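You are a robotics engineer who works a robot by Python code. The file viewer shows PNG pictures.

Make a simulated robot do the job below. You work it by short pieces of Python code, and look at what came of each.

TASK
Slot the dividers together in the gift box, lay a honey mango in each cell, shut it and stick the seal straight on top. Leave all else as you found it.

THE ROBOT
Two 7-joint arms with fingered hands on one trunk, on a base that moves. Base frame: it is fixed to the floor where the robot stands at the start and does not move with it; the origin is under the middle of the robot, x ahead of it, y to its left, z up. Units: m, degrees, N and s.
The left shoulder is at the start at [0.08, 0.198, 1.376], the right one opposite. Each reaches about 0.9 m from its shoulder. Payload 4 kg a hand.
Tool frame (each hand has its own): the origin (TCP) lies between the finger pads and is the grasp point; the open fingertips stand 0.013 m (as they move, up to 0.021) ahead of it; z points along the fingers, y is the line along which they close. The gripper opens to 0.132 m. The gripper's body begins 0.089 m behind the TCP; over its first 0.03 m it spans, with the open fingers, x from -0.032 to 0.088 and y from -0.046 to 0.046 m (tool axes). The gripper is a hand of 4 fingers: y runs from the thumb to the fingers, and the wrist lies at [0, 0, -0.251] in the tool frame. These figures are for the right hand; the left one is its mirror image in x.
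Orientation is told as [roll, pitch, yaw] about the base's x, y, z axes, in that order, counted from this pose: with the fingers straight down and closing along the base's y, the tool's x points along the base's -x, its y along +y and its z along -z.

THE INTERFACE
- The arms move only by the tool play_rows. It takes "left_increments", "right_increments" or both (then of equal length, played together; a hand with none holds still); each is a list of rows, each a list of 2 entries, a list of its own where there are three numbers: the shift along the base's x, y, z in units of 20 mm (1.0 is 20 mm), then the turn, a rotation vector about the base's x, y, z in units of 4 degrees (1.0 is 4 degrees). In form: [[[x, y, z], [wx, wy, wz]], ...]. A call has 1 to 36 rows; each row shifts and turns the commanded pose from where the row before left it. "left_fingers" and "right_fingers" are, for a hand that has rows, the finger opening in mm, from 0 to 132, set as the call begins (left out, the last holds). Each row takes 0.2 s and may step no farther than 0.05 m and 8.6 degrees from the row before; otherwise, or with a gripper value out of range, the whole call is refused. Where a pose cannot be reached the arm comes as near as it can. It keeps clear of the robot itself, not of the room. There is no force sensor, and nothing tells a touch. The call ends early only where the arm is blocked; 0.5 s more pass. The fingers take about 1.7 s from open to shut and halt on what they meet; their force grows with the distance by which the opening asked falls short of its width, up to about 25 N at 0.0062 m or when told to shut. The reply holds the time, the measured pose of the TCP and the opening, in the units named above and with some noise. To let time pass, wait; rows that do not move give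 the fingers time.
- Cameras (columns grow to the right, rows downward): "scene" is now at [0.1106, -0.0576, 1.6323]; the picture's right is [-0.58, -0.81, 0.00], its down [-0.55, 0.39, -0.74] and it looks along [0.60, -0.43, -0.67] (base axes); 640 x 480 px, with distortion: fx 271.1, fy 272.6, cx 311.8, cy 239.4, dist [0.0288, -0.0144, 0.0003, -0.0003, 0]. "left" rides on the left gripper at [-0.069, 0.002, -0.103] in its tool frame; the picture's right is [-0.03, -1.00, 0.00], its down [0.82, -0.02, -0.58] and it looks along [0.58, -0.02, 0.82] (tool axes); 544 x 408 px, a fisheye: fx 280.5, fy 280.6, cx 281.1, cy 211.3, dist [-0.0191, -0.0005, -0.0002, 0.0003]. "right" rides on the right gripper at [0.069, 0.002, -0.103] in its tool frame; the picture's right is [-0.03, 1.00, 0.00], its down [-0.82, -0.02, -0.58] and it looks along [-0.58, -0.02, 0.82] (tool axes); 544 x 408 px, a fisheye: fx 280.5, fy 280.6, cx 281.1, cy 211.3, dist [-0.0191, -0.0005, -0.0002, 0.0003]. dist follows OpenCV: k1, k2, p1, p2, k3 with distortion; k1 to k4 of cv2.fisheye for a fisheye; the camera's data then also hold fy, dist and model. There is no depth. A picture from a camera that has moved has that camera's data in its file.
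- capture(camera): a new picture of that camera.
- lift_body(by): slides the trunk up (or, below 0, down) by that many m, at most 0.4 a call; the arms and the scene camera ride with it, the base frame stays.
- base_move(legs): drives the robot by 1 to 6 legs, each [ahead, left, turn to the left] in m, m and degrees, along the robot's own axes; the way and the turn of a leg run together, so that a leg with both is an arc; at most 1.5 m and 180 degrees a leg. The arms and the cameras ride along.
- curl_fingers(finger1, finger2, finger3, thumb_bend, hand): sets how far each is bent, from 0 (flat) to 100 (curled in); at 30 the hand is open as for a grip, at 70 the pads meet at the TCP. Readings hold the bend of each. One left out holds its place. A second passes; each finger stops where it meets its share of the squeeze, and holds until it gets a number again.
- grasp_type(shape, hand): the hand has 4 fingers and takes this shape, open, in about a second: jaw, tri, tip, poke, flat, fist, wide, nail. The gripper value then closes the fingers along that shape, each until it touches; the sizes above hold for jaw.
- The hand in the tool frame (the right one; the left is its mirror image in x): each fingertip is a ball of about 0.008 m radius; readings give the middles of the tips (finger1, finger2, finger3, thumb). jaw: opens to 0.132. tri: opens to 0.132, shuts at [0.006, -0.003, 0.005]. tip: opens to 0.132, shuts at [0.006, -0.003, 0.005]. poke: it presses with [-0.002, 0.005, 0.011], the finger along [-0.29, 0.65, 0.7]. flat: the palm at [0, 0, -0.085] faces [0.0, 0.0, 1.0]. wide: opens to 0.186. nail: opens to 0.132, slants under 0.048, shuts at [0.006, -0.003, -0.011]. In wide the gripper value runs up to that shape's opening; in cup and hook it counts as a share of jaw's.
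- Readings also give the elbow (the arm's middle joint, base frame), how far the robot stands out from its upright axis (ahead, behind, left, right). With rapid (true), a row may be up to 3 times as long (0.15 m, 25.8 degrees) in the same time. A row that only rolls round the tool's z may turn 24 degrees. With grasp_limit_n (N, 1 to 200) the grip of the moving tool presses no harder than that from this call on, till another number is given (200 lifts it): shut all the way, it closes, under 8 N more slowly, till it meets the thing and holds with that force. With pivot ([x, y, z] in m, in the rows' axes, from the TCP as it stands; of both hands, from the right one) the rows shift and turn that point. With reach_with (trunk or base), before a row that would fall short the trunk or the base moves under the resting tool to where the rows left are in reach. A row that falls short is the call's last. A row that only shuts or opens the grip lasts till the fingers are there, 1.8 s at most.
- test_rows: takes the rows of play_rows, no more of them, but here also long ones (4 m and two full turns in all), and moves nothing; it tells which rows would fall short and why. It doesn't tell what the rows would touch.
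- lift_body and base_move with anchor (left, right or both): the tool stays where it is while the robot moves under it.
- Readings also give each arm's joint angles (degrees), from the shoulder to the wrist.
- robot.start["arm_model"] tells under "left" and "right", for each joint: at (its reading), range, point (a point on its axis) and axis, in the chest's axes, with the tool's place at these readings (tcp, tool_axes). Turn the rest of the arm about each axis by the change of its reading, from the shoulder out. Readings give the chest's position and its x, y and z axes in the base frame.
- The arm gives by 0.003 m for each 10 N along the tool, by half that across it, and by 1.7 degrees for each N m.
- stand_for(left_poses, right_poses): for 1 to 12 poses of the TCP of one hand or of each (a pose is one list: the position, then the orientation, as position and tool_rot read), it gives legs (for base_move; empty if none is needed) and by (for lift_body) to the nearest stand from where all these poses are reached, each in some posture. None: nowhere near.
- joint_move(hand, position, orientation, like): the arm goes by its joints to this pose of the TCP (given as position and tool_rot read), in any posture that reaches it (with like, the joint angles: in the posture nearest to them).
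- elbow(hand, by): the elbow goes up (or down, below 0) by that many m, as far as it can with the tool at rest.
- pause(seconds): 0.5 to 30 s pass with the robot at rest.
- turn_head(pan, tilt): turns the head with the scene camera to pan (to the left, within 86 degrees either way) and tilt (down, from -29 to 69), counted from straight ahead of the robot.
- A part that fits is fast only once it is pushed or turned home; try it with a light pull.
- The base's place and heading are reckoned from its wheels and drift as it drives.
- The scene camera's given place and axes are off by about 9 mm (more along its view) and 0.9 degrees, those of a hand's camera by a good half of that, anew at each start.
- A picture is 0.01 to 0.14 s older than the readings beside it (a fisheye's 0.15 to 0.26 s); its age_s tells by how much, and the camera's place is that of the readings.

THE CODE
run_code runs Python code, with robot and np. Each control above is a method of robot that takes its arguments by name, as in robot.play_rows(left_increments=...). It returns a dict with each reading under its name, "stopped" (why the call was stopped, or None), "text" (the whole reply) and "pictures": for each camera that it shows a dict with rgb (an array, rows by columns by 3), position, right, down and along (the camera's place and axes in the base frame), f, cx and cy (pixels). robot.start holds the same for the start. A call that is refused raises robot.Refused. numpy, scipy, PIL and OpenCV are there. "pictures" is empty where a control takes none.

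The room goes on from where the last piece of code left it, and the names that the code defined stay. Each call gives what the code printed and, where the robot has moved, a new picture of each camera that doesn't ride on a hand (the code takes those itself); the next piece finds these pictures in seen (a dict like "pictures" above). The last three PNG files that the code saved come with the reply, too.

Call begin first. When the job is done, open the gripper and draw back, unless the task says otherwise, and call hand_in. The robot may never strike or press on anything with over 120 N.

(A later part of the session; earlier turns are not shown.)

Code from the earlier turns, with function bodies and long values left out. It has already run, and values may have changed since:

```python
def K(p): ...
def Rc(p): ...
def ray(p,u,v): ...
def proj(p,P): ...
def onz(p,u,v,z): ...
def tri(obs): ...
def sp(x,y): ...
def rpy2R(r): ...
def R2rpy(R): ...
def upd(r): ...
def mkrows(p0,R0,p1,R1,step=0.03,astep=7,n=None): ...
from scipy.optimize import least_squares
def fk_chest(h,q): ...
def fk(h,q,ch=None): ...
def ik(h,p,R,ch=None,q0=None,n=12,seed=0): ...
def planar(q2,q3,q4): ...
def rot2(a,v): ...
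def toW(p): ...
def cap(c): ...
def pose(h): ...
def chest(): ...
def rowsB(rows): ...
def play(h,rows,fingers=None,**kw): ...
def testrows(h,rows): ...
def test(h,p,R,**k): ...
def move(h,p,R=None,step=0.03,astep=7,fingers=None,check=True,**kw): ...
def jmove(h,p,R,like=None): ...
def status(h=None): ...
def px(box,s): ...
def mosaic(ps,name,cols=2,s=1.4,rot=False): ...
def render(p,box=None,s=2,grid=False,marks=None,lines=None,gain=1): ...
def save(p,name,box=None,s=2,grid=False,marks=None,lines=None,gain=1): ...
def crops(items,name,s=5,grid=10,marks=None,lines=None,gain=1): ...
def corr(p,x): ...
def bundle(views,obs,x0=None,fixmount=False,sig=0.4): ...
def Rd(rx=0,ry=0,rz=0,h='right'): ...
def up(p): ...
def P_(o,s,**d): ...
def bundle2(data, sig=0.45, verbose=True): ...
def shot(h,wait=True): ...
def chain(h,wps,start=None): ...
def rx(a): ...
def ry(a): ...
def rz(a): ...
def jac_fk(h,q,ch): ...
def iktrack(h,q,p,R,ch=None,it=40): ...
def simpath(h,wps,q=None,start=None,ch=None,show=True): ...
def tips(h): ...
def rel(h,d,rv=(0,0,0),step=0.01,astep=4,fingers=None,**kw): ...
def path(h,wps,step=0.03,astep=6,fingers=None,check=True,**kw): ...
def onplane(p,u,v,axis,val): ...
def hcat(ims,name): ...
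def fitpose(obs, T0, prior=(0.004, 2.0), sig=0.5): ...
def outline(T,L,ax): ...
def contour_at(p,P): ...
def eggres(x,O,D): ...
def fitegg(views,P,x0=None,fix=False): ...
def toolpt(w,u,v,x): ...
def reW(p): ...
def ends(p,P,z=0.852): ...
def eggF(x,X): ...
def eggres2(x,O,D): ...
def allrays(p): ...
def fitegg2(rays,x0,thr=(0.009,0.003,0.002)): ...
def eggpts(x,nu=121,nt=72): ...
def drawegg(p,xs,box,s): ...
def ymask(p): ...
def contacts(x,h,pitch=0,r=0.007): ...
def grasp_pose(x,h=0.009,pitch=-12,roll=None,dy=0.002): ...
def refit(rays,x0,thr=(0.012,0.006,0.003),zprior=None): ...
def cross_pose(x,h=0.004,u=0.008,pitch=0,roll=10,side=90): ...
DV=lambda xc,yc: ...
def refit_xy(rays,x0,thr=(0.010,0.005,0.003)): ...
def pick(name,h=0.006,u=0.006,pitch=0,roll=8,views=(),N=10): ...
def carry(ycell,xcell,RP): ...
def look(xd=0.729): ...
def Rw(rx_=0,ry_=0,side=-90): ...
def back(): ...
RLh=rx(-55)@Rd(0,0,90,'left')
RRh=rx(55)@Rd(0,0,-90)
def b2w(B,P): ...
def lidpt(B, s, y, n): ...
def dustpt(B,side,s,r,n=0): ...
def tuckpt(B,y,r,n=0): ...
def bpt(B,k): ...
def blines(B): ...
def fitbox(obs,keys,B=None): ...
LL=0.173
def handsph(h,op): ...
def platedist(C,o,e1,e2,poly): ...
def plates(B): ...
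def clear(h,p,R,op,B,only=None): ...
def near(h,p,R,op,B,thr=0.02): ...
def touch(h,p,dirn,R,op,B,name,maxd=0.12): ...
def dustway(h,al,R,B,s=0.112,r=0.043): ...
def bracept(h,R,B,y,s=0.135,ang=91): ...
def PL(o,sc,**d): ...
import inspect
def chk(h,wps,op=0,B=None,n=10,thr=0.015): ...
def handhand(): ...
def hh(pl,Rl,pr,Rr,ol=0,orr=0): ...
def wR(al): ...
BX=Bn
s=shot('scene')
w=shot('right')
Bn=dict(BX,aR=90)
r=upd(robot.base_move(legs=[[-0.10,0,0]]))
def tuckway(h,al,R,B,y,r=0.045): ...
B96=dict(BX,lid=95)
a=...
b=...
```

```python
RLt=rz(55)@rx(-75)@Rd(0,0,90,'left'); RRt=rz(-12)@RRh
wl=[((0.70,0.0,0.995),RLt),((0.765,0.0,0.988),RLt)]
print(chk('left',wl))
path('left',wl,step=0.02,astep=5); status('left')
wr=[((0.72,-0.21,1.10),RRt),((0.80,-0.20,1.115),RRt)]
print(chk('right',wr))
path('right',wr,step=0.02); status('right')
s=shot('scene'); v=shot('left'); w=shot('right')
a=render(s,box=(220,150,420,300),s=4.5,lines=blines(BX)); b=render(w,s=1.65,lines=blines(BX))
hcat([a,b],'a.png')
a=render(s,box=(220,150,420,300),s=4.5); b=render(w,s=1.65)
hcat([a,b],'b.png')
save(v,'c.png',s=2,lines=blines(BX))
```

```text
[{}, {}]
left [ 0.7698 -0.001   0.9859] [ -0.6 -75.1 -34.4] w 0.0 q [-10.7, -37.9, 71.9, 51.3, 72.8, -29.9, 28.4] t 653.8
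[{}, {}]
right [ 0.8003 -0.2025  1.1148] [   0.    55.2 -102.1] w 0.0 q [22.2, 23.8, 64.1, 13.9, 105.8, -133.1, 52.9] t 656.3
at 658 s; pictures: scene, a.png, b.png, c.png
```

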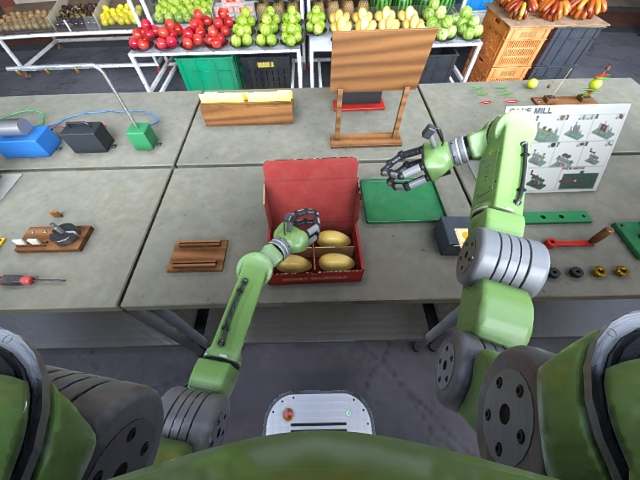

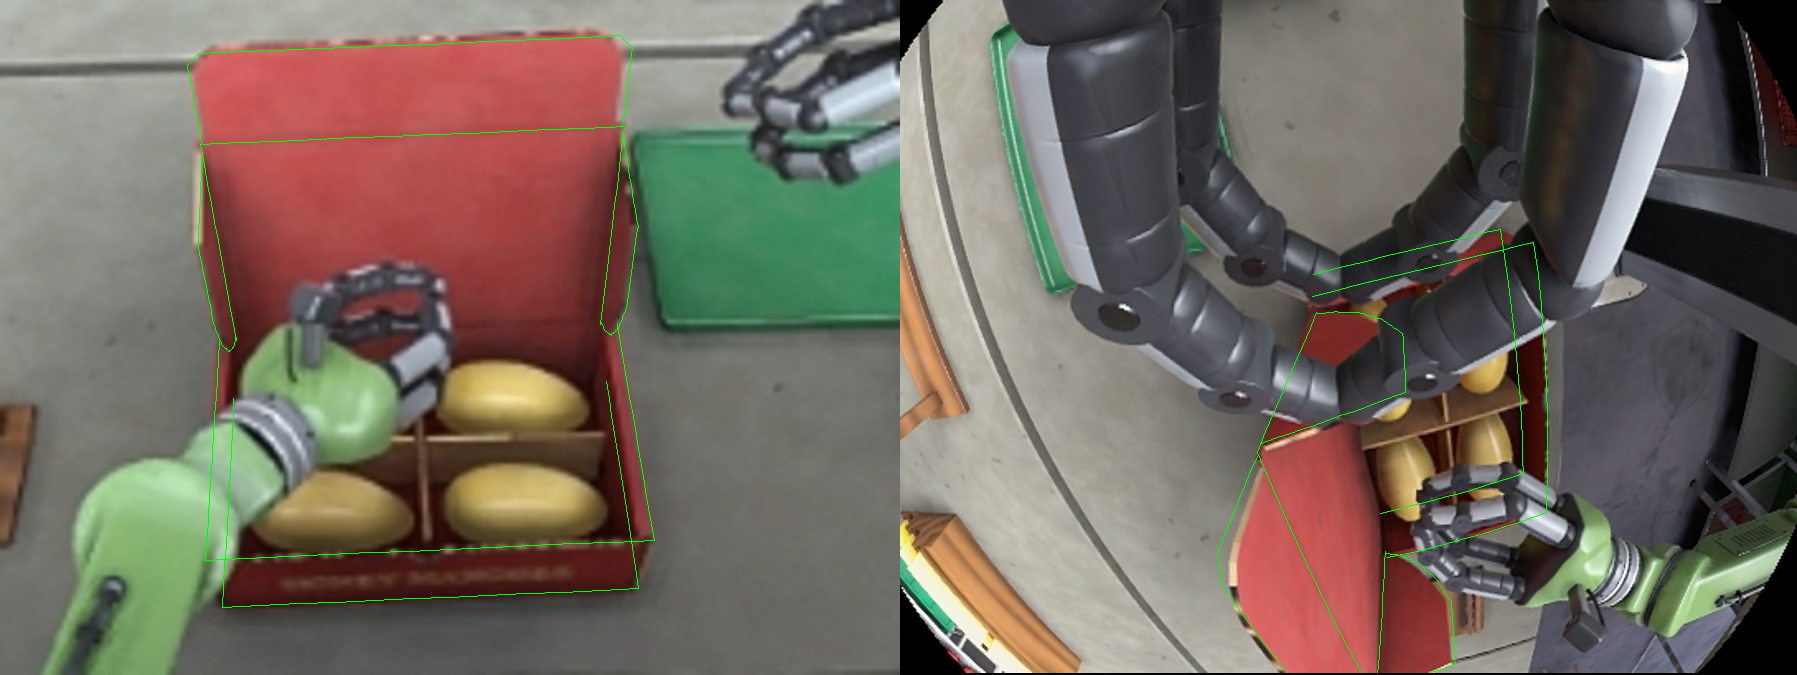

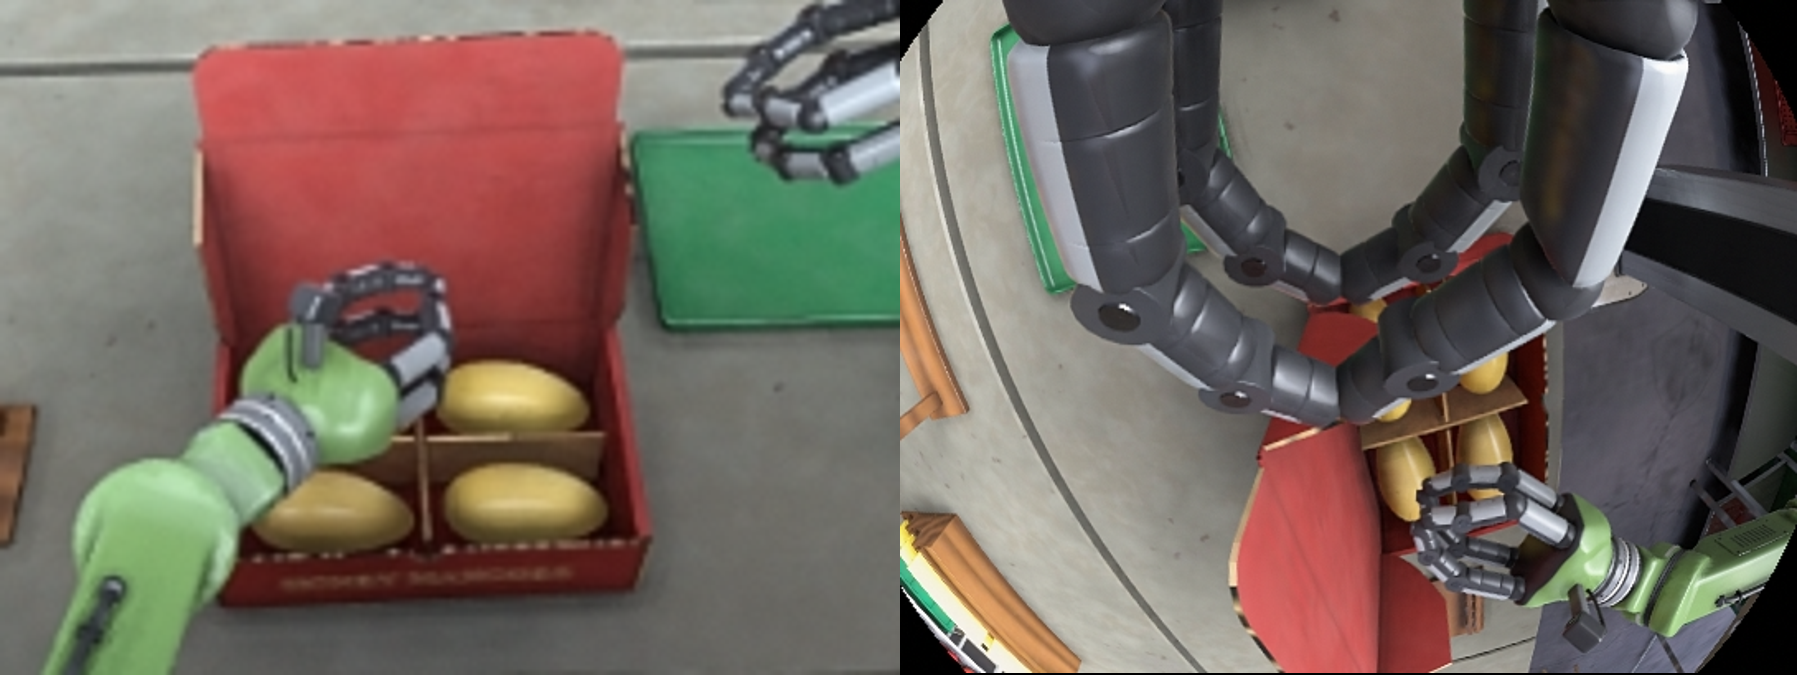

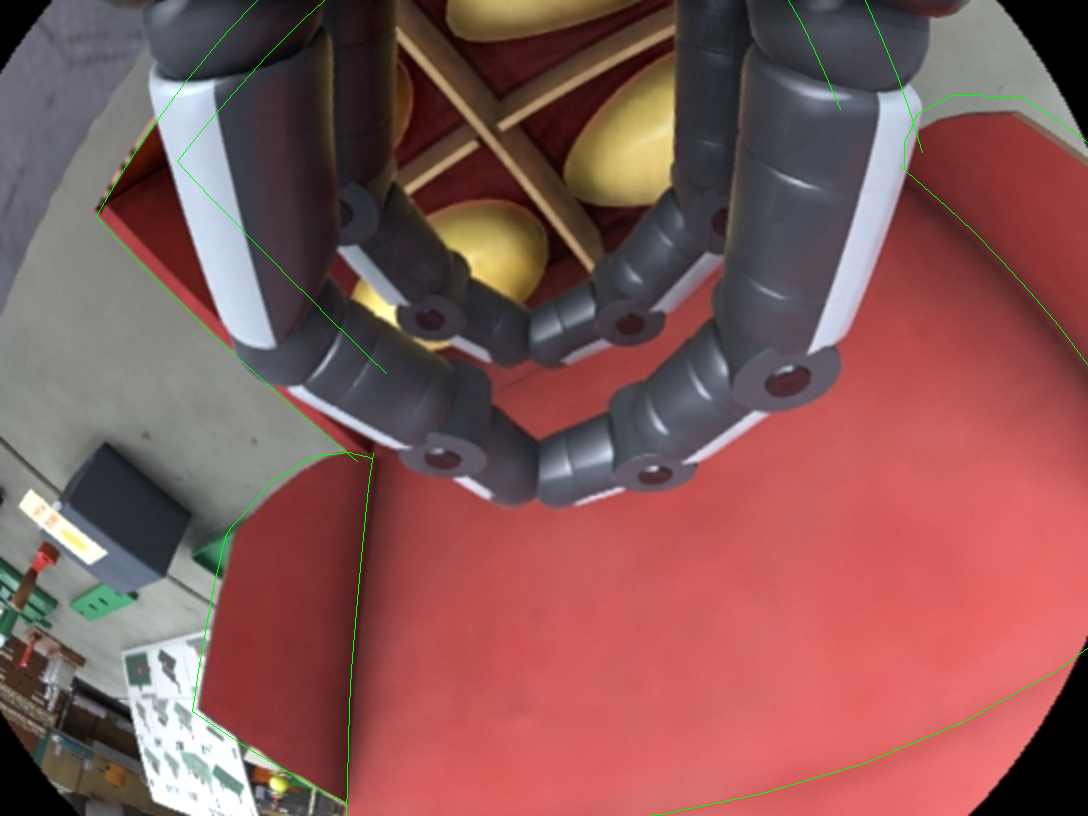

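```python
pb,nn=bracept('left',RLt,BX,0.0,s=0.09,ang=97); print(pb,nn)
move('left',pb,RLt,step=0.008); status('left')
RRt=rz(-15)@RRh
WT={al:tuckway('right',al,RRt,dict(BX,lid=95),-0.03)[0] for al in range(0,121,10)}
p0=tuckway('right',0,RRt,BX,-0.03)[0]+[0.006,0,0]
wr=[((0.80,-0.15,1.17),RRt),((0.84,-0.05,1.175),RRt),((0.90,-0.03,1.16),RRt),(p0,RRt)]
print(p0,chk('right',wr)); print(testrows('right',chain('right',wr+[(WT[al],RRt) for al in (20,40,60,80,100)])))
for al in WT: print(al,WT[al].round(3),round(hh(pb,RLt,WT[al],RRt),3),near('right',WT[al],RRt,0,dict(BX,lid=95,aT=al)))
```

```text
[0.8121 0.0016 0.9868] {'lid': -0.001}
left [0.8103 0.001  0.9873] [ -0.7 -75.1 -34.4] w 0.0 q [-9.1, -29.0, 72.5, 41.6, 75.0, -31.5, 26.7] t 659.4
[ 0.9286 -0.026   1.1005] [{}, {}, {'tuck': 0.012}, {'tuck': 0.001}]
every row is in reach
0 [ 0.9   -0.026  1.107] 0.095 {'tuck': -0.001}
10 [ 0.891 -0.027  1.117] 0.1 {'tuck': -0.001}
20 [ 0.878 -0.027  1.125] 0.103 {'tuck': -0.001}
30 [ 0.861 -0.027  1.128] 0.1 {'tuck': -0.001}
40 [ 0.845 -0.028  1.128] 0.09 {'tuck': -0.0}
50 [ 0.831 -0.028  1.125] 0.081 {'tuck': -0.001}
60 [ 0.819 -0.028  1.121] 0.074 {'tuck': -0.001}
70 [ 0.809 -0.028  1.114] 0.066 {'tuck': -0.001}
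80 [ 0.801 -0.029  1.106] 0.058 {'tuck': -0.001}
90 [ 0.794 -0.029  1.098] 0.052 {'tuck': -0.001}
100 [ 0.79  -0.029  1.09 ] 0.047 {'tuck': -0.0}
110 [ 0.786 -0.029  1.082] 0.038 {'tuck': -0.001}
120 [ 0.784 -0.029  1.074] 0.031 {'tuck': -0.0}
at 659 s; pictures: scene
```

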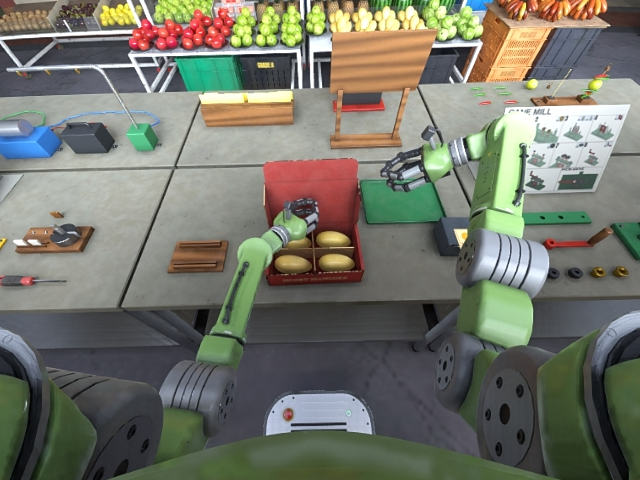

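```python
ph=bracept('left',RLt,BX,0.0,s=0.135,ang=96.5)[0]; print(ph, [round(hh(ph,RLt,WT[al],RRt),3) for al in (30,50,60)],[round(clear('left',ph,RLt,0,dict(BX,lid=95,aT=al))['tuck'],3) for al in (30,50,60,70)])
path('left',[(pb+[-0.004,0,0.005],RLt),(ph,RLt)],step=0.012)
wr[2]=((0.91,-0.03,1.162),RRt)
path('right',wr,step=0.015); status('right')
path('right',[(WT[al],RRt) for al in (0,10,20,30,40,50)],step=0.004); status('right')
s=shot('scene'); w=shot('right')
Bn=dict(BX,lid=95,aT=50)
a=render(s,box=(220,140,420,290),s=4.5,lines=blines(Bn)); b=render(w,s=1.65,lines=blines(Bn))
hcat([a,b],'a.png')
```

```text
[0.8164 0.0017 1.0314] [0.058, 0.046, 0.039] [0.008, 0.008, 0.008, 0.006]
right [ 0.9283 -0.0237  1.1004] [  -0.2   54.8 -104.9] w 0.0 q [2.4, 58.9, 19.7, 12.8, 83.5, -96.9, 37.6] t 667.0
right [ 0.8298 -0.0293  1.1288] [   0.5   55.3 -104.8] w 0.0 q [3.5, 18.6, 60.5, 31.5, 90.9, -113.2, 60.3] t 673.2
at 674 s; pictures: scene, a.png
```

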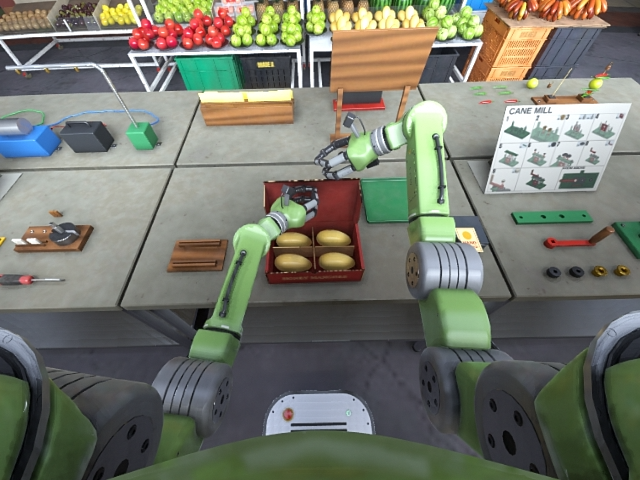

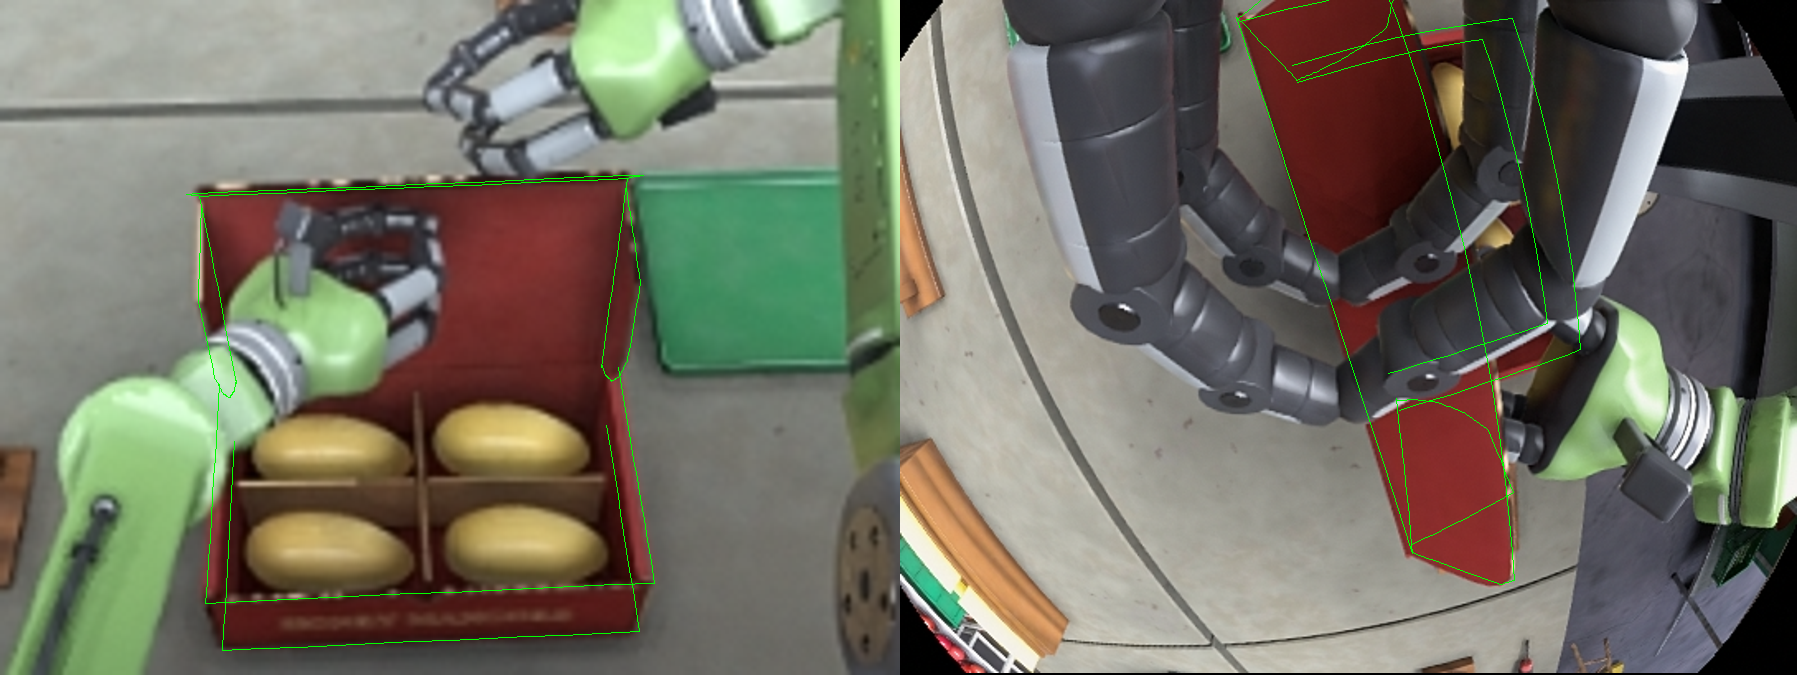

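```python
path('right',[(WT[60],RRt)],step=0.004)
pb=bracept('left',RLt,BX,0.0,s=0.092,ang=96.5)[0]
path('left',[(pb,RLt)],step=0.008)
path('right',[(WT[al],RRt) for al in (70,80,90,100)],step=0.004); status('right')
s=shot('scene'); w=shot('right'); v=shot('left')
Bn=dict(BX,lid=95,aT=100)
a=render(s,box=(220,140,420,290),s=4.5,lines=blines(Bn)); b=render(w,s=1.65,lines=blines(Bn))
hcat([a,b],'a.png')
save(v,'b.png',s=2,lines=blines(Bn))
```

```text
right [ 0.7915 -0.0271  1.0925] [   0.8   55.  -104.4] w 0.0 q [3.5, 5.1, 66.2, 38.8, 90.3, -112.7, 59.3] t 679.8
at 681 s; pictures: scene, a.png, b.png
```

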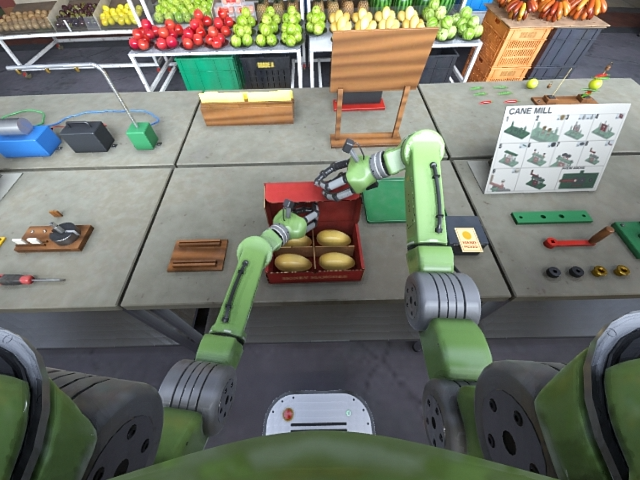

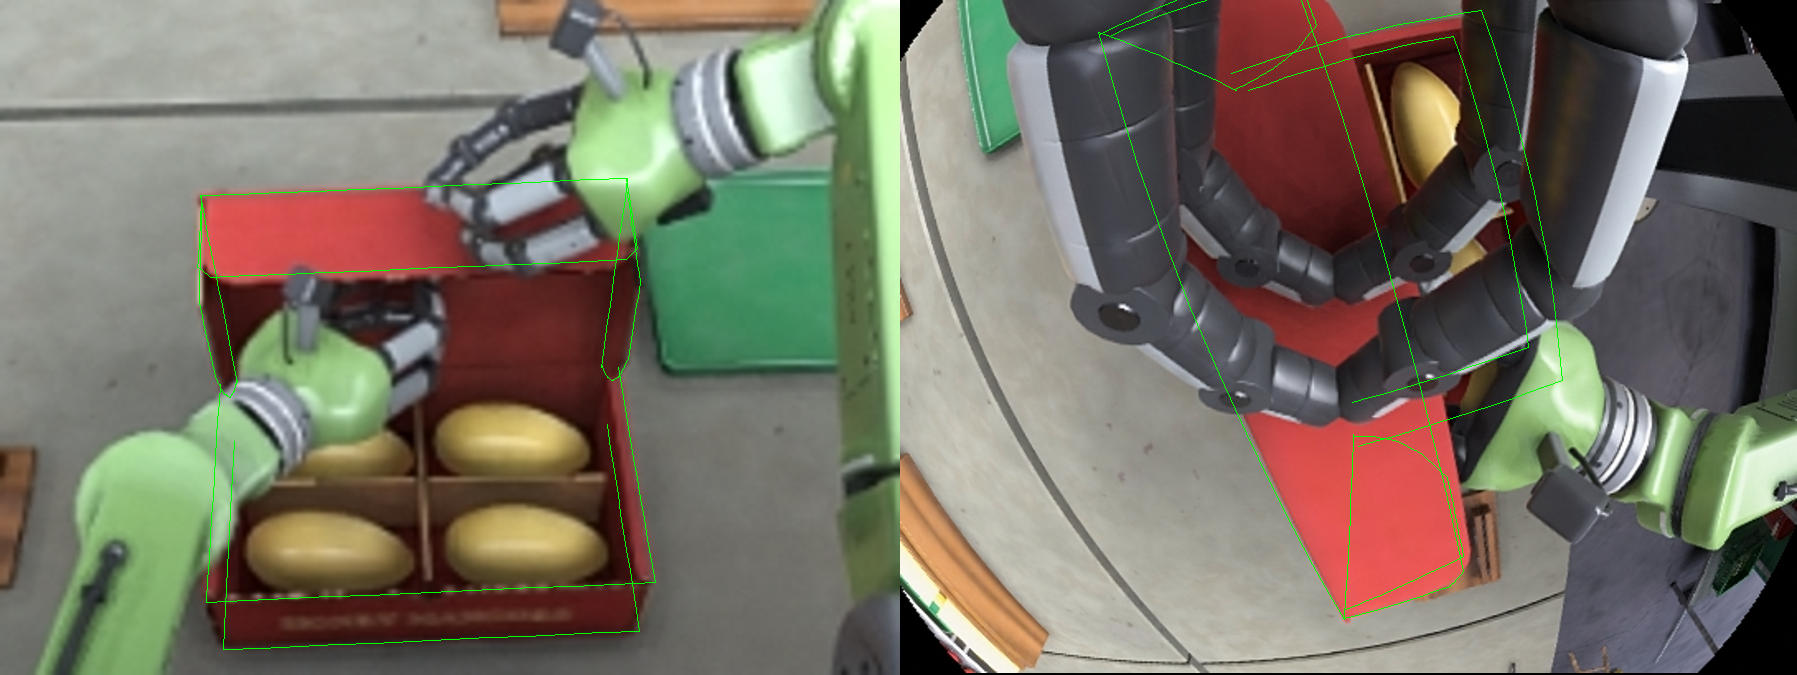

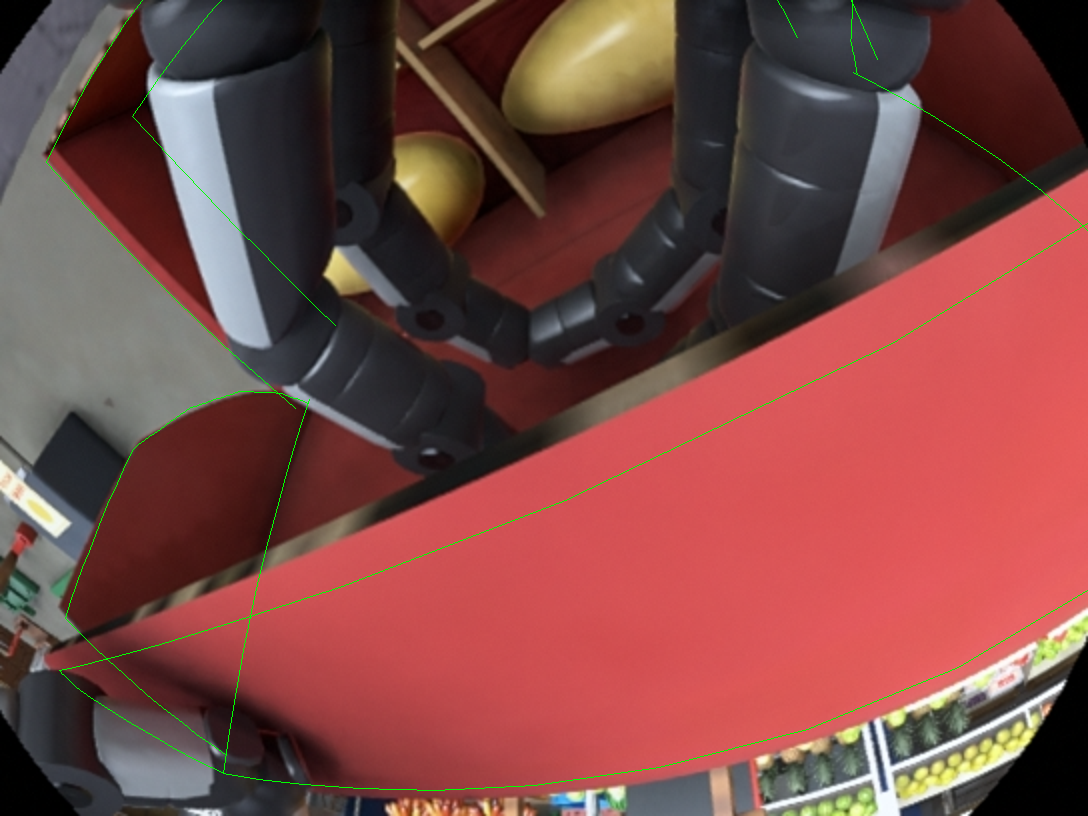

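```python
def linefit(obs,keys,B,verbose=True):
    # obs: (pic,(u,v),fn) with fn(B)->(P0,P1)
    B=dict(B)
    def f(x):
        b=dict(B);b.update(zip(keys,x));res=[]
        for p,uv,fn in obs:
            a,c=fn(b);d=ray(p,*uv);d=d/np.linalg.norm(d);o=np.array(p['position'])
            n=np.cross(a-o,c-o);n/=np.linalg.norm(n);res.append(280*n@d)
        return np.array(res)
    s=least_squares(f,[B[k] for k in keys],loss='soft_l1',x_scale=[.001 if k in('x','y','DT','LL') else 1 for k in keys])
    B.update(zip(keys,map(float,s.x)))
    if verbose: print({k:round(B[k],4) for k in keys},s.fun.round(1))
    return B
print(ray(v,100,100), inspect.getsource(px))
def tp(B,y,r,n=0):
    a=np.radians(B['aT']);return lidpt(B,B.get('LL',LL)+r*np.cos(a)+n*np.sin(a),y,r*np.sin(a)-n*np.cos(a))
tipE=lambda b:(tp(b,-.1,b['DT'],.0015),tp(b,.1,b['DT'],.0015))
crE=lambda b:(lidpt(b,b.get('LL',LL)+.001,-.1,-.001),lidpt(b,b.get('LL',LL)+.001,.1,-.001))
fv=px((0,0),2);fw=lambda a,b:px((0,0),1.65)(a-900,b);fs=px((220,140),4.5)
obs=[(v,fv(*q),tipE) for q in[(1088,175),(700,357),(400,505),(150,615)]]+[(w,fw(*q),tipE) for q in[(1348,50),(1400,210),(1445,400),(1470,550)]]+[(s,fs(*q),tipE) for q in[(220,278),(400,271),(600,262)]]
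obs+=[(w,fw(*q),crE) for q in[(1245,420),(1345,620)]]+[(s,fs(*q),crE) for q in[(202,195),(400,186)]]+[(v,fv(*q),crE) for q in[(450,795),(800,730),(1088,592)]]
Bf=linefit(obs,['lid','aT','DT','LL'],dict(BX,lid=95,aT=100,DT=0.066,LL=0.173))
```

```text
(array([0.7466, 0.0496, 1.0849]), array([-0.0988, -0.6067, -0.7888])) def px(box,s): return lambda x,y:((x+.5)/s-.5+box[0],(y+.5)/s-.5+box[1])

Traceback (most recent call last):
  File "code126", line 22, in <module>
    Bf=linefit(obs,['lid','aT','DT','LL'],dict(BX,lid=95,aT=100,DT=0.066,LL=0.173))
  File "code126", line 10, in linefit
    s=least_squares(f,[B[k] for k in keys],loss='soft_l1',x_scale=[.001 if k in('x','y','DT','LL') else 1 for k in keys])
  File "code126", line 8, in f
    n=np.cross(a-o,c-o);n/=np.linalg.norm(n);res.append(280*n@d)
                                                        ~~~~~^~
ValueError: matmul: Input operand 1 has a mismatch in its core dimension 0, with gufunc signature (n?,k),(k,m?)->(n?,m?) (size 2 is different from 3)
at 681 s; pictures: none, as the robot has not moved
```

```python
def linefit(obs,keys,B,verbose=True):
    B=dict(B);rs=[ray(p,*uv) for p,uv,fn in obs]
    def f(x):
        b=dict(B);b.update(zip(keys,x));res=[]
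        for (p,uv,fn),(o,d) in zip(obs,rs):
            a,c=fn(b);n=np.cross(a-o,c-o);n/=np.linalg.norm(n);res.append(280*n@d/np.linalg.norm(d)*min(1,np.linalg.norm(np.cross(a-o,(c-a)/np.linalg.norm(c-a)))/0.15))
        return np.array(res)
    s=least_squares(f,[B[k] for k in keys],loss='soft_l1',x_scale=[.001 if k in('x','y','DT','LL') else 1 for k in keys])
    B.update(zip(keys,map(float,s.x)))
    if verbose: print({k:round(B[k],4) for k in keys},s.fun.round(1))
    return B
Bf=linefit(obs,['lid','aT','DT','LL'],dict(BX,lid=95,aT=100,DT=0.066,LL=0.173))
```

```text
{'lid': 94.0931, 'aT': 97.0701, 'DT': 0.0688, 'LL': 0.1724} [ 1.3 -0.8 -0.5 -0.3 -0.4 -1.1  0.9  3.4  1.   0.9  1.  -0.8  1.2  0.4  0.6  1.3 -0.7 -0.1]
at 681 s; pictures: none, as the robot has not moved
```

```python
DT=0.068;LL=0.1725
path('right',[(WT[al]+[0.003,0,0.004],RRt) for al in (85//10*10,70,60,50)]+[((0.86,-0.03,1.15),RRt)],step=0.008)
wl=[((0.76,0.0,0.99),RLt),((0.66,0.03,0.99),RLt)]
print(testrows('left',chain('left',wl)))
path('left',wl[:1],step=0.012); status('left')
s=shot('scene'); w=shot('right'); v=shot('left')
Bn=dict(BX,lid=98,aT=64)
a=render(s,box=(220,140,420,290),s=4.5,lines=blines(Bn)); b=render(w,s=1.65,lines=blines(Bn))
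hcat([a,b],'a.png')
save(v,'b.png',s=2,lines=blines(Bn))
```

```text
every row is in reach
left [ 0.7583 -0.0002  0.9907] [ -0.1 -74.8 -35. ] w 0.0 q [-11.0, -43.4, 79.0, 48.5, 74.0, -29.0, 26.3] t 685.9
at 687 s; pictures: scene, a.png, b.png
```

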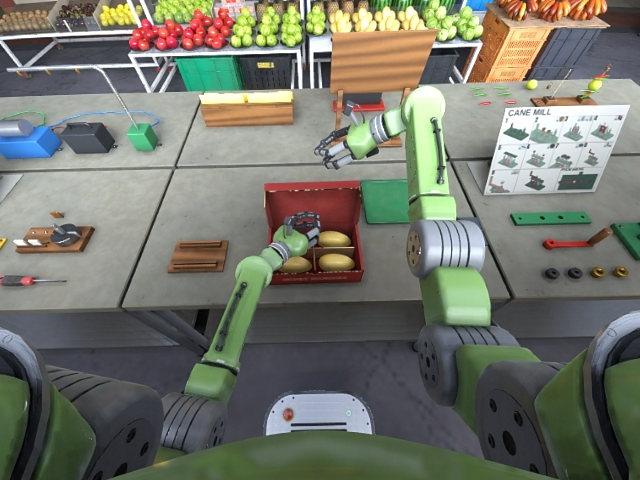

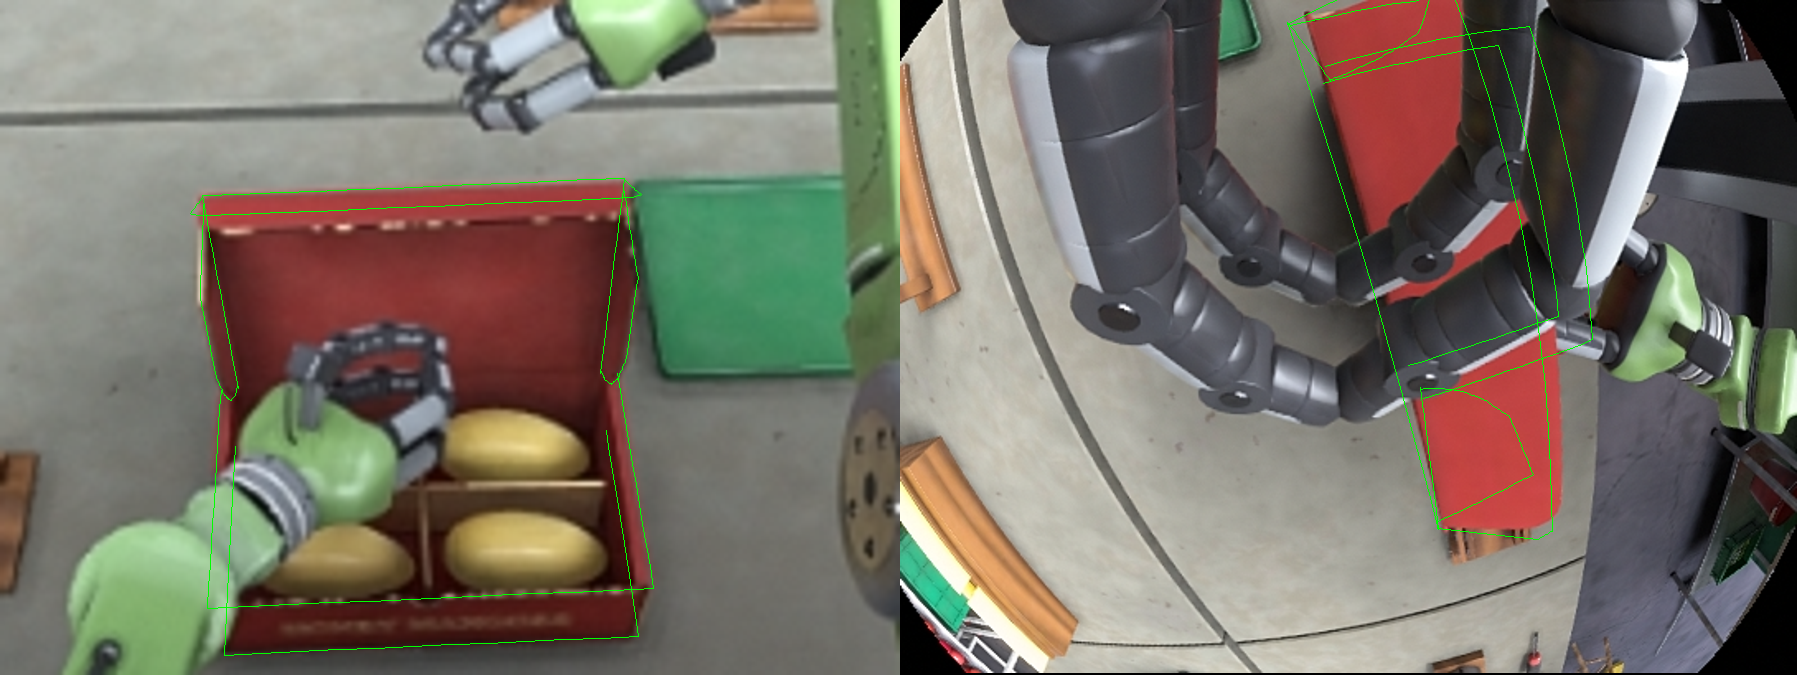

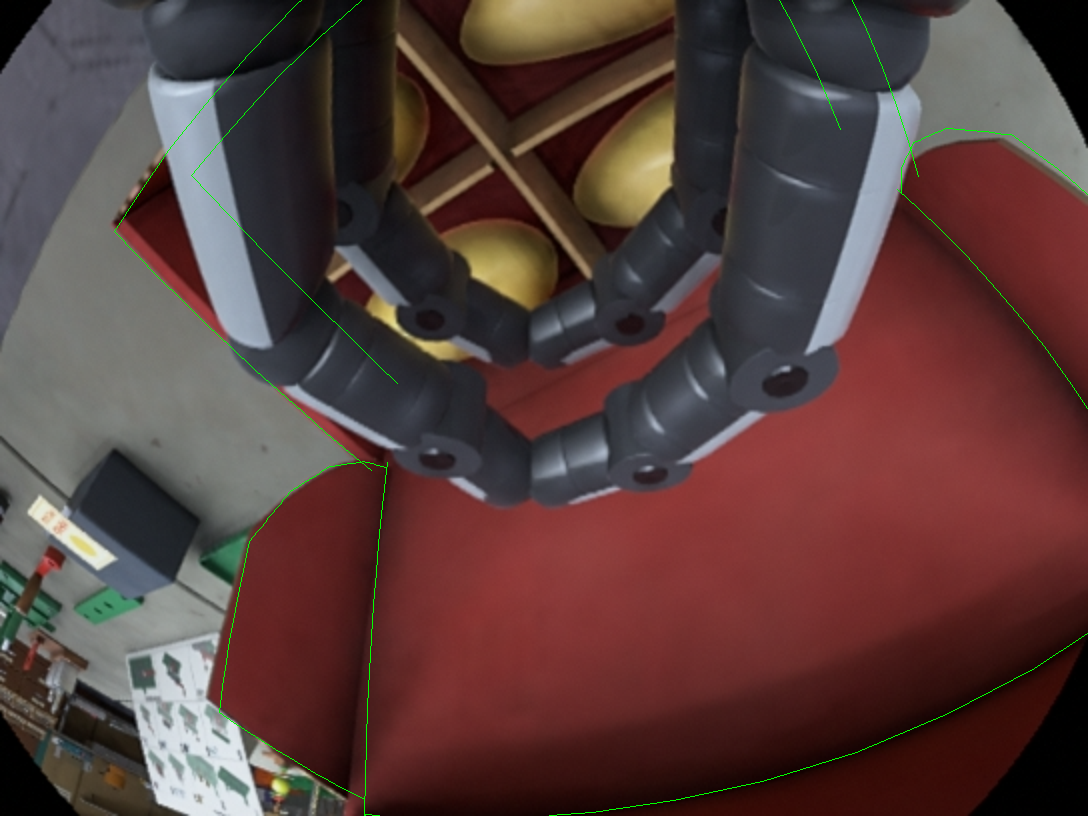

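```python
BX.update(lid=97,aT=70)
wl=[((0.72,0.02,0.99),rz(30)@rx(-65)@Rd(0,0,90,'left')),((0.685,0.08,0.99),rz(10)@RLh)]
print(chk('left',wl))
path('left',wl,step=0.015,astep=5); status('left')
rel('right',(0,0,0.025))
r=upd(robot.base_move(legs=[[-0.06,0,0]])); print(r['stopped'])
path('left',[((0.68,0.23,0.99),rz(10)@RLh)],step=0.02); status('left'); status('right'); print(chest()[0])
def lidway(h,ang,R,B,y,s=0.14):
    b=dict(B,lid=ang);p=lidpt(b,s,y,0);n=lidpt(b,s,y,-1)-p
    P=touch(h,p,n,R,0,b,'lid',0.10);return P,near(h,P,R,0,b)
for bb in (25,35):
    R=rz(-bb)@RRh
    W_=[lidway('right',a,R,BX,-0.02) for a in (97,85,70,55,40,30,20,10,0)]
    for w_ in W_: print(w_[0].round(3),w_[1])
    print(testrows('right',chain('right',[((0.90,-0.02,1.13),R),(W_[0][0]+[0.008,0,0],R)]+[(w_[0],R) for w_ in W_])))
    q,e,m=simpath('right',[((0.90,-0.02,1.13),R),(W_[0][0]+[0.008,0,0],R)]+[(w_[0],R) for w_ in W_])
```

```text
[{}, {}]
left [0.6864 0.0797 0.9893] [ -0.4 -55.1 -79.7] w 0.0 q [12.1, -23.7, 85.2, 29.8, 92.0, -112.6, 36.9] t 690.7
None
left [0.683  0.2314 0.9895] [ -0.6 -55.2 -79.7] w 0.0 q [27.5, 11.6, 63.9, 11.2, 99.0, -128.0, 32.9] t 696.2
right [ 0.7982 -0.0321  1.1687] [  -0.9   54.6 -105.7] w 0.0 q [3.4, 30.0, 57.5, 23.0, 91.0, -114.1, 61.2] t 696.2
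[0.1163 0.0033 1.3592]
[ 0.932 -0.016  1.023] {'lid': -0.001, 'dR': 0.019, 'tuck': -0.001}
[ 0.882 -0.017  1.041] {'lid': -0.0, 'tuck': -0.0}
[ 0.828 -0.018  1.046] {'lid': -0.0, 'tuck': 0.001}
[ 0.781 -0.019  1.038] {'lid': -0.0, 'tuck': -0.0}
[ 0.739 -0.02   1.014] {'lid': -0.0, 'tuck': -0.0}
[ 0.717 -0.02   0.994] {'lid': -0.001, 'tuck': 0.001}
[ 0.7   -0.021  0.971] {'lid': -0.0, 'tuck': 0.002}
[ 0.688 -0.021  0.947] {'lid': -0.0, 'tuck': 0.004}
[ 0.681 -0.021  0.922] {'lid': -0.0, 'tuck': 0.006, 'wF': 0.01}
right hand would fall short: row 2, 3, 4 (row 2: the arm is stretched; short by 0.068 m and 0.0 degrees; another posture of the arm reaches the last pose; with reach_with the robot looks for a place from which the rows are in reach)
   [ 0.9  -0.02  1.13] [  1.  57.  19.  22.  78. -91.  48.] err 0.0000 marg 20
   [ 0.9398 -0.0158  1.0225] [  0.  76. -13.  16.  75. -72.  26.] err 0.0363 marg 13
   [ 0.9318 -0.0158  1.0225] [  0.  67.  -8.  26.  74. -77.  33.] err 0.0281 marg 18
   [ 0.8819 -0.0169  1.0408] [  1.  54.   2.  39.  77. -87.  44.] err 0.0000 marg 28
   [ 0.8281 -0.018   1.0464] [  1.  35.  14.  58.  79. -97.  57.] err 0.0000 marg 40
   [ 0.7813 -0.019   1.0378] [   1.   23.   19.   69.   81. -102.   63.] err 0.0000 marg 45
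   [ 0.7386 -0.0199  1.0141] [   1.   13.   22.   77.   81. -103.   63.] err 0.0000 marg 48
   [ 0.7167 -0.0204  0.9936] [   2.    8.   22.   81.   81. -101.   61.] err 0.0000 marg 48
   [ 0.7002 -0.0208  0.9711] [  2.   5.  21.  82.  80. -99.  58.] err 0.0000 marg 47
   [ 0.6885 -0.021   0.9469] [  2.   3.  20.  82.  79. -96.  54.] err 0.0000 marg 46
   [ 0.6815 -0.0212  0.922 ] [  2.   2.  18.  81.  78. -93.  50.] err 0.0000 marg 44
[ 0.938 -0.016  1.022] {'lid': -0.006, 'tuck': -0.006}
[ 0.891 -0.017  1.042] {'lid': -0.0, 'tuck': -0.0}
[ 0.831 -0.018  1.047] {'lid': -0.001, 'tuck': -0.001}
[ 0.783 -0.019  1.039] {'lid': -0.0, 'tuck': -0.0}
[ 0.739 -0.02   1.015] {'lid': -0.0, 'tuck': -0.0}
[ 0.717 -0.02   0.994] {'lid': -0.0, 'tuck': 0.001}
[ 0.7   -0.021  0.971] {'lid': -0.001, 'tuck': 0.002}
[ 0.688 -0.021  0.947] {'lid': -0.0, 'tuck': 0.004}
[ 0.681 -0.021  0.922] {'lid': -0.0, 'tuck': 0.006, 'wF': 0.01}
right hand would fall short: row 2, 3 (row 2: the arm is stretched; short by 0.024 m and 0.0 degrees; another posture of the arm reaches the last pose; with reach_with the robot looks for a place from which the rows are in reach)
   [ 0.9  -0.02  1.13] [ -1.  42.  35.  27.  69. -85.  58.] err 0.0000 marg 25
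   [ 0.9457 -0.0156  1.0218] [ -1.  76. -14.  15.  71. -61.  28.] err 0.0163 marg 12
   [ 0.9377 -0.0156  1.0218] [ -1.  67.  -9.  25.  70. -66.  35.] err 0.0086 marg 17
   [ 0.8909 -0.0167  1.0416] [ -1.  45.   6.  49.  69. -81.  54.] err 0.0000 marg 32
   [ 0.8309 -0.018   1.0474] [ -1.  28.  16.  67.  70. -91.  65.] err 0.0000 marg 42
   [ 0.7829 -0.019   1.0389] [ -1.  17.  21.  77.  71. -94.  70.] err 0.0000 marg 47
   [ 0.7393 -0.0199  1.0149] [ -1.   7.  22.  85.  71. -94.  69.] err 0.0000 marg 48
   [ 0.7172 -0.0204  0.9944] [ -1.   3.  22.  88.  71. -92.  67.] err 0.0000 marg 48
   [ 0.7002 -0.0208  0.9711] [ -1.  -1.  21.  89.  70. -90.  64.] err 0.0000 marg 47
   [ 0.6885 -0.021   0.9469] [ -1.  -3.  20.  89.  69. -86.  60.] err 0.0000 marg 46
   [ 0.6815 -0.0212  0.922 ] [ -1.  -4.  18.  88.  69. -83.  56.] err 0.0000 marg 44
at 696 s; pictures: scene
```

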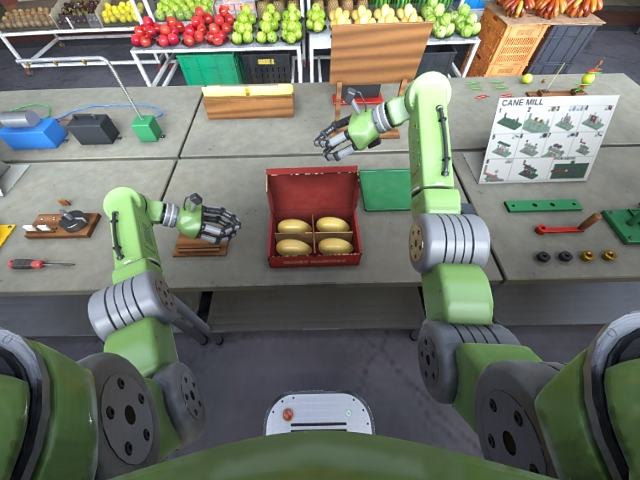

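```python
def lidway2(h,ang,R,B,y,s):
    b=dict(B,lid=ang);p=lidpt(b,s,y,0);n=lidpt(b,s,y,-1)-p
    P=touch(h,p,n,R,0,b,'lid',0.12)
    S=handsph(h,0);C=S[:,:3]@R.T+P;d=platedist(C,*plates(b)['lid'])-S[:,3];i=d.argmin()
    o,e=plates(b)['lid'][:2]
    return P,(S[i,:3]*1000).round(),round(float((C[i]-o)@e),3),near(h,P,R,0,b)
for bb,t in ((25,55),(25,70),(30,80),(20,80)):
    R=rz(-bb)@rx(t)@Rd(0,0,-90)
    print(bb,t)
    for s_ in (0.145,0.16):
        W_=[lidway2('right',a,R,BX,-0.02,s_) for a in (97,85,70,55)]
        for w_ in W_: print('  ',w_[0].round(3),*w_[1:])
        print(testrows('right',chain('right',[((0.89,-0.02,1.13),R),(W_[0][0]+[0.006,0,0],R)]+[(w_[0],R) for w_ in W_])))
```

```text
25 55
   [ 0.927 -0.016  1.028] [ -20.  -31. -100.] 0.177 {'lid': -0.0, 'tuck': -0.0}
   [ 0.874 -0.017  1.045] [-18. -29. -70.] 0.175 {'lid': -0.001, 'tuck': -0.001}
   [ 0.826 -0.018  1.051] [-18. -37. -40.] 0.171 {'lid': -0.0, 'tuck': -0.0}
   [ 0.777 -0.019  1.041] [-18. -35. -34.] 0.177 {'lid': -0.001, 'tuck': -0.001}
right hand would fall short: row 2, 3 (row 2: the arm is stretched; short by 0.05 m and 0.0 degrees; another posture of the arm reaches the last pose; with reach_with the robot looks for a place from which the rows are in reach)
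   [ 0.909 -0.016  1.045] [-18. -29. -70.] 0.178 {'lid': -0.0, 'tuck': -0.0}
   [ 0.87  -0.017  1.06 ] [-18. -37. -40.] 0.173 {'lid': -0.0, 'tuck': -0.0}
   [ 0.815 -0.018  1.063] [-18. -32. -29.] 0.177 {'lid': -0.0, 'tuck': -0.0}
   [ 0.764 -0.019  1.05 ] [-18. -28. -17.] 0.177 {'lid': -0.0, 'tuck': -0.0}
right hand would fall short: row 2, 3 (row 2: the arm is stretched; short by 0.019 m and 0.0 degrees; another posture of the arm reaches the last pose; with reach_with the robot looks for a place from which the rows are in reach)
25 70
   [ 0.938 -0.016  1.027] [ -20.  -31. -123.] 0.158 {'lid': -0.001, 'dR': 0.007, 'tuck': 0.001}
   [ 0.903 -0.016  1.048] [ -20.  -31. -123.] 0.175 {'lid': -0.001, 'dR': 0.01, 'tuck': -0.001}
   [ 0.841 -0.018  1.057] [ -20.  -31. -100.] 0.184 {'lid': -0.0, 'dR': 0.017, 'tuck': -0.0}
   [ 0.784 -0.019  1.046] [-18. -37. -40.] 0.172 {'lid': -0.001, 'tuck': -0.001}
right hand would fall short: row 2, 3, 4 (row 2: the arm is stretched; short by 0.069 m and 0.0 degrees; another posture of the arm reaches the last pose; with reach_with the robot looks for a place from which the rows are in reach)
   [ 0.94  -0.016  1.042] [ -20.  -31. -123.] 0.173 {'lid': -0.001, 'dR': 0.009, 'tuck': -0.001}
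   [ 0.891 -0.017  1.062] [ -20.  -31. -100.] 0.182 {'lid': -0.0, 'dR': 0.015, 'tuck': -0.0}
   [ 0.825 -0.018  1.067] [-18. -37. -40.] 0.175 {'lid': -0.0, 'tuck': -0.0}
   [ 0.77  -0.019  1.054] [-18. -32. -29.] 0.179 {'lid': -0.0, 'tuck': -0.0}
right hand would fall short: row 2, 3, 4 (row 2: the arm is stretched; short by 0.06 m and 0.0 degrees; another posture of the arm reaches the last pose; with reach_with the robot looks for a place from which the rows are in reach)
30 80
   [ 0.948 -0.015  1.026] [   0.    0. -150.] 0.162 {'lid': -0.001, 'dR': -0.001, 'tuck': 0.002}
   [ 0.915 -0.016  1.049] [ -20.  -31. -123.] 0.155 {'lid': -0.0, 'dR': 0.003, 'tuck': 0.003}
   [ 0.866 -0.017  1.065] [ -20.  -31. -123.] 0.178 {'lid': -0.001, 'dR': 0.015, 'tuck': -0.001}
   [ 0.795 -0.019  1.053] [ -20.  -31. -100.] 0.189 {'lid': -0.0, 'dR': 0.011, 'tuck': -0.0}
right hand would fall short: row 3, 4, 5, 6 (row 3: the arm is stretched; short by 0.005 m and 0.0 degrees; another posture of the arm reaches the last pose; with reach_with the robot looks for a place from which the rows are in reach)
   [ 0.95  -0.015  1.04 ] [   0.    0. -150.] 0.177 {'lid': -0.0, 'dR': 0.001, 'tuck': 0.002}
   [ 0.914 -0.016  1.064] [ -20.  -31. -123.] 0.17 {'lid': -0.0, 'dR': 0.01, 'tuck': 0.0}
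   [ 0.848 -0.018  1.075] [ -20.  -31. -100.] 0.185 {'lid': -0.0, 'dR': 0.014, 'tuck': -0.0}
   [ 0.776 -0.019  1.059] [-18. -37. -40.] 0.182 {'lid': -0.0, 'dR': 0.014, 'tuck': -0.0}
right hand would fall short: row 3, 4 (row 3: the arm is stretched; short by 0.057 m and 0.0 degrees; another posture of the arm reaches the last pose; with reach_with the robot looks for a place from which the rows are in reach)
20 80
   [ 0.929 -0.016  1.028] [  20.  -31. -123.] 0.177 {'lid': -0.001, 'dR': 0.004, 'tuck': -0.001}
   [ 0.898 -0.016  1.047] [ -20.  -31. -123.] 0.153 {'lid': -0.0, 'dR': 0.003, 'tuck': 0.003}
   [ 0.852 -0.018  1.06 ] [ -20.  -31. -123.] 0.172 {'lid': -0.0, 'dR': 0.003, 'tuck': -0.0}
   [ 0.795 -0.019  1.053] [ -20.  -31. -100.] 0.181 {'lid': -0.0, 'dR': 0.01, 'tuck': -0.0}
right hand would fall short: row 3, 4, 5 (row 3: the arm is stretched; short by 0.102 m and 0.0 degrees; another posture of the arm reaches the last pose; with reach_with the robot looks for a place from which the rows are in reach)
   [ 0.931 -0.016  1.043] [   0.  -31. -123.] 0.172 {'lid': -0.0, 'dR': 0.004, 'tuck': -0.0}
   [ 0.897 -0.017  1.062] [ -20.  -31. -123.] 0.168 {'lid': -0.0, 'dR': 0.003, 'tuck': 0.0}
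   [ 0.839 -0.018  1.072] [ -20.  -31. -100.] 0.18 {'lid': -0.0, 'dR': 0.008, 'tuck': -0.0}
   [ 0.776 -0.019  1.058] [-18. -37. -40.] 0.18 {'lid': -0.0, 'dR': 0.013, 'tuck': -0.0}
right hand would fall short: row 3, 4, 5 (row 3: the arm is stretched; short by 0.093 m and 0.0 degrees; another posture of the arm reaches the last pose; with reach_with the robot looks for a place from which the rows are in reach)
at 696 s; pictures: scene
```

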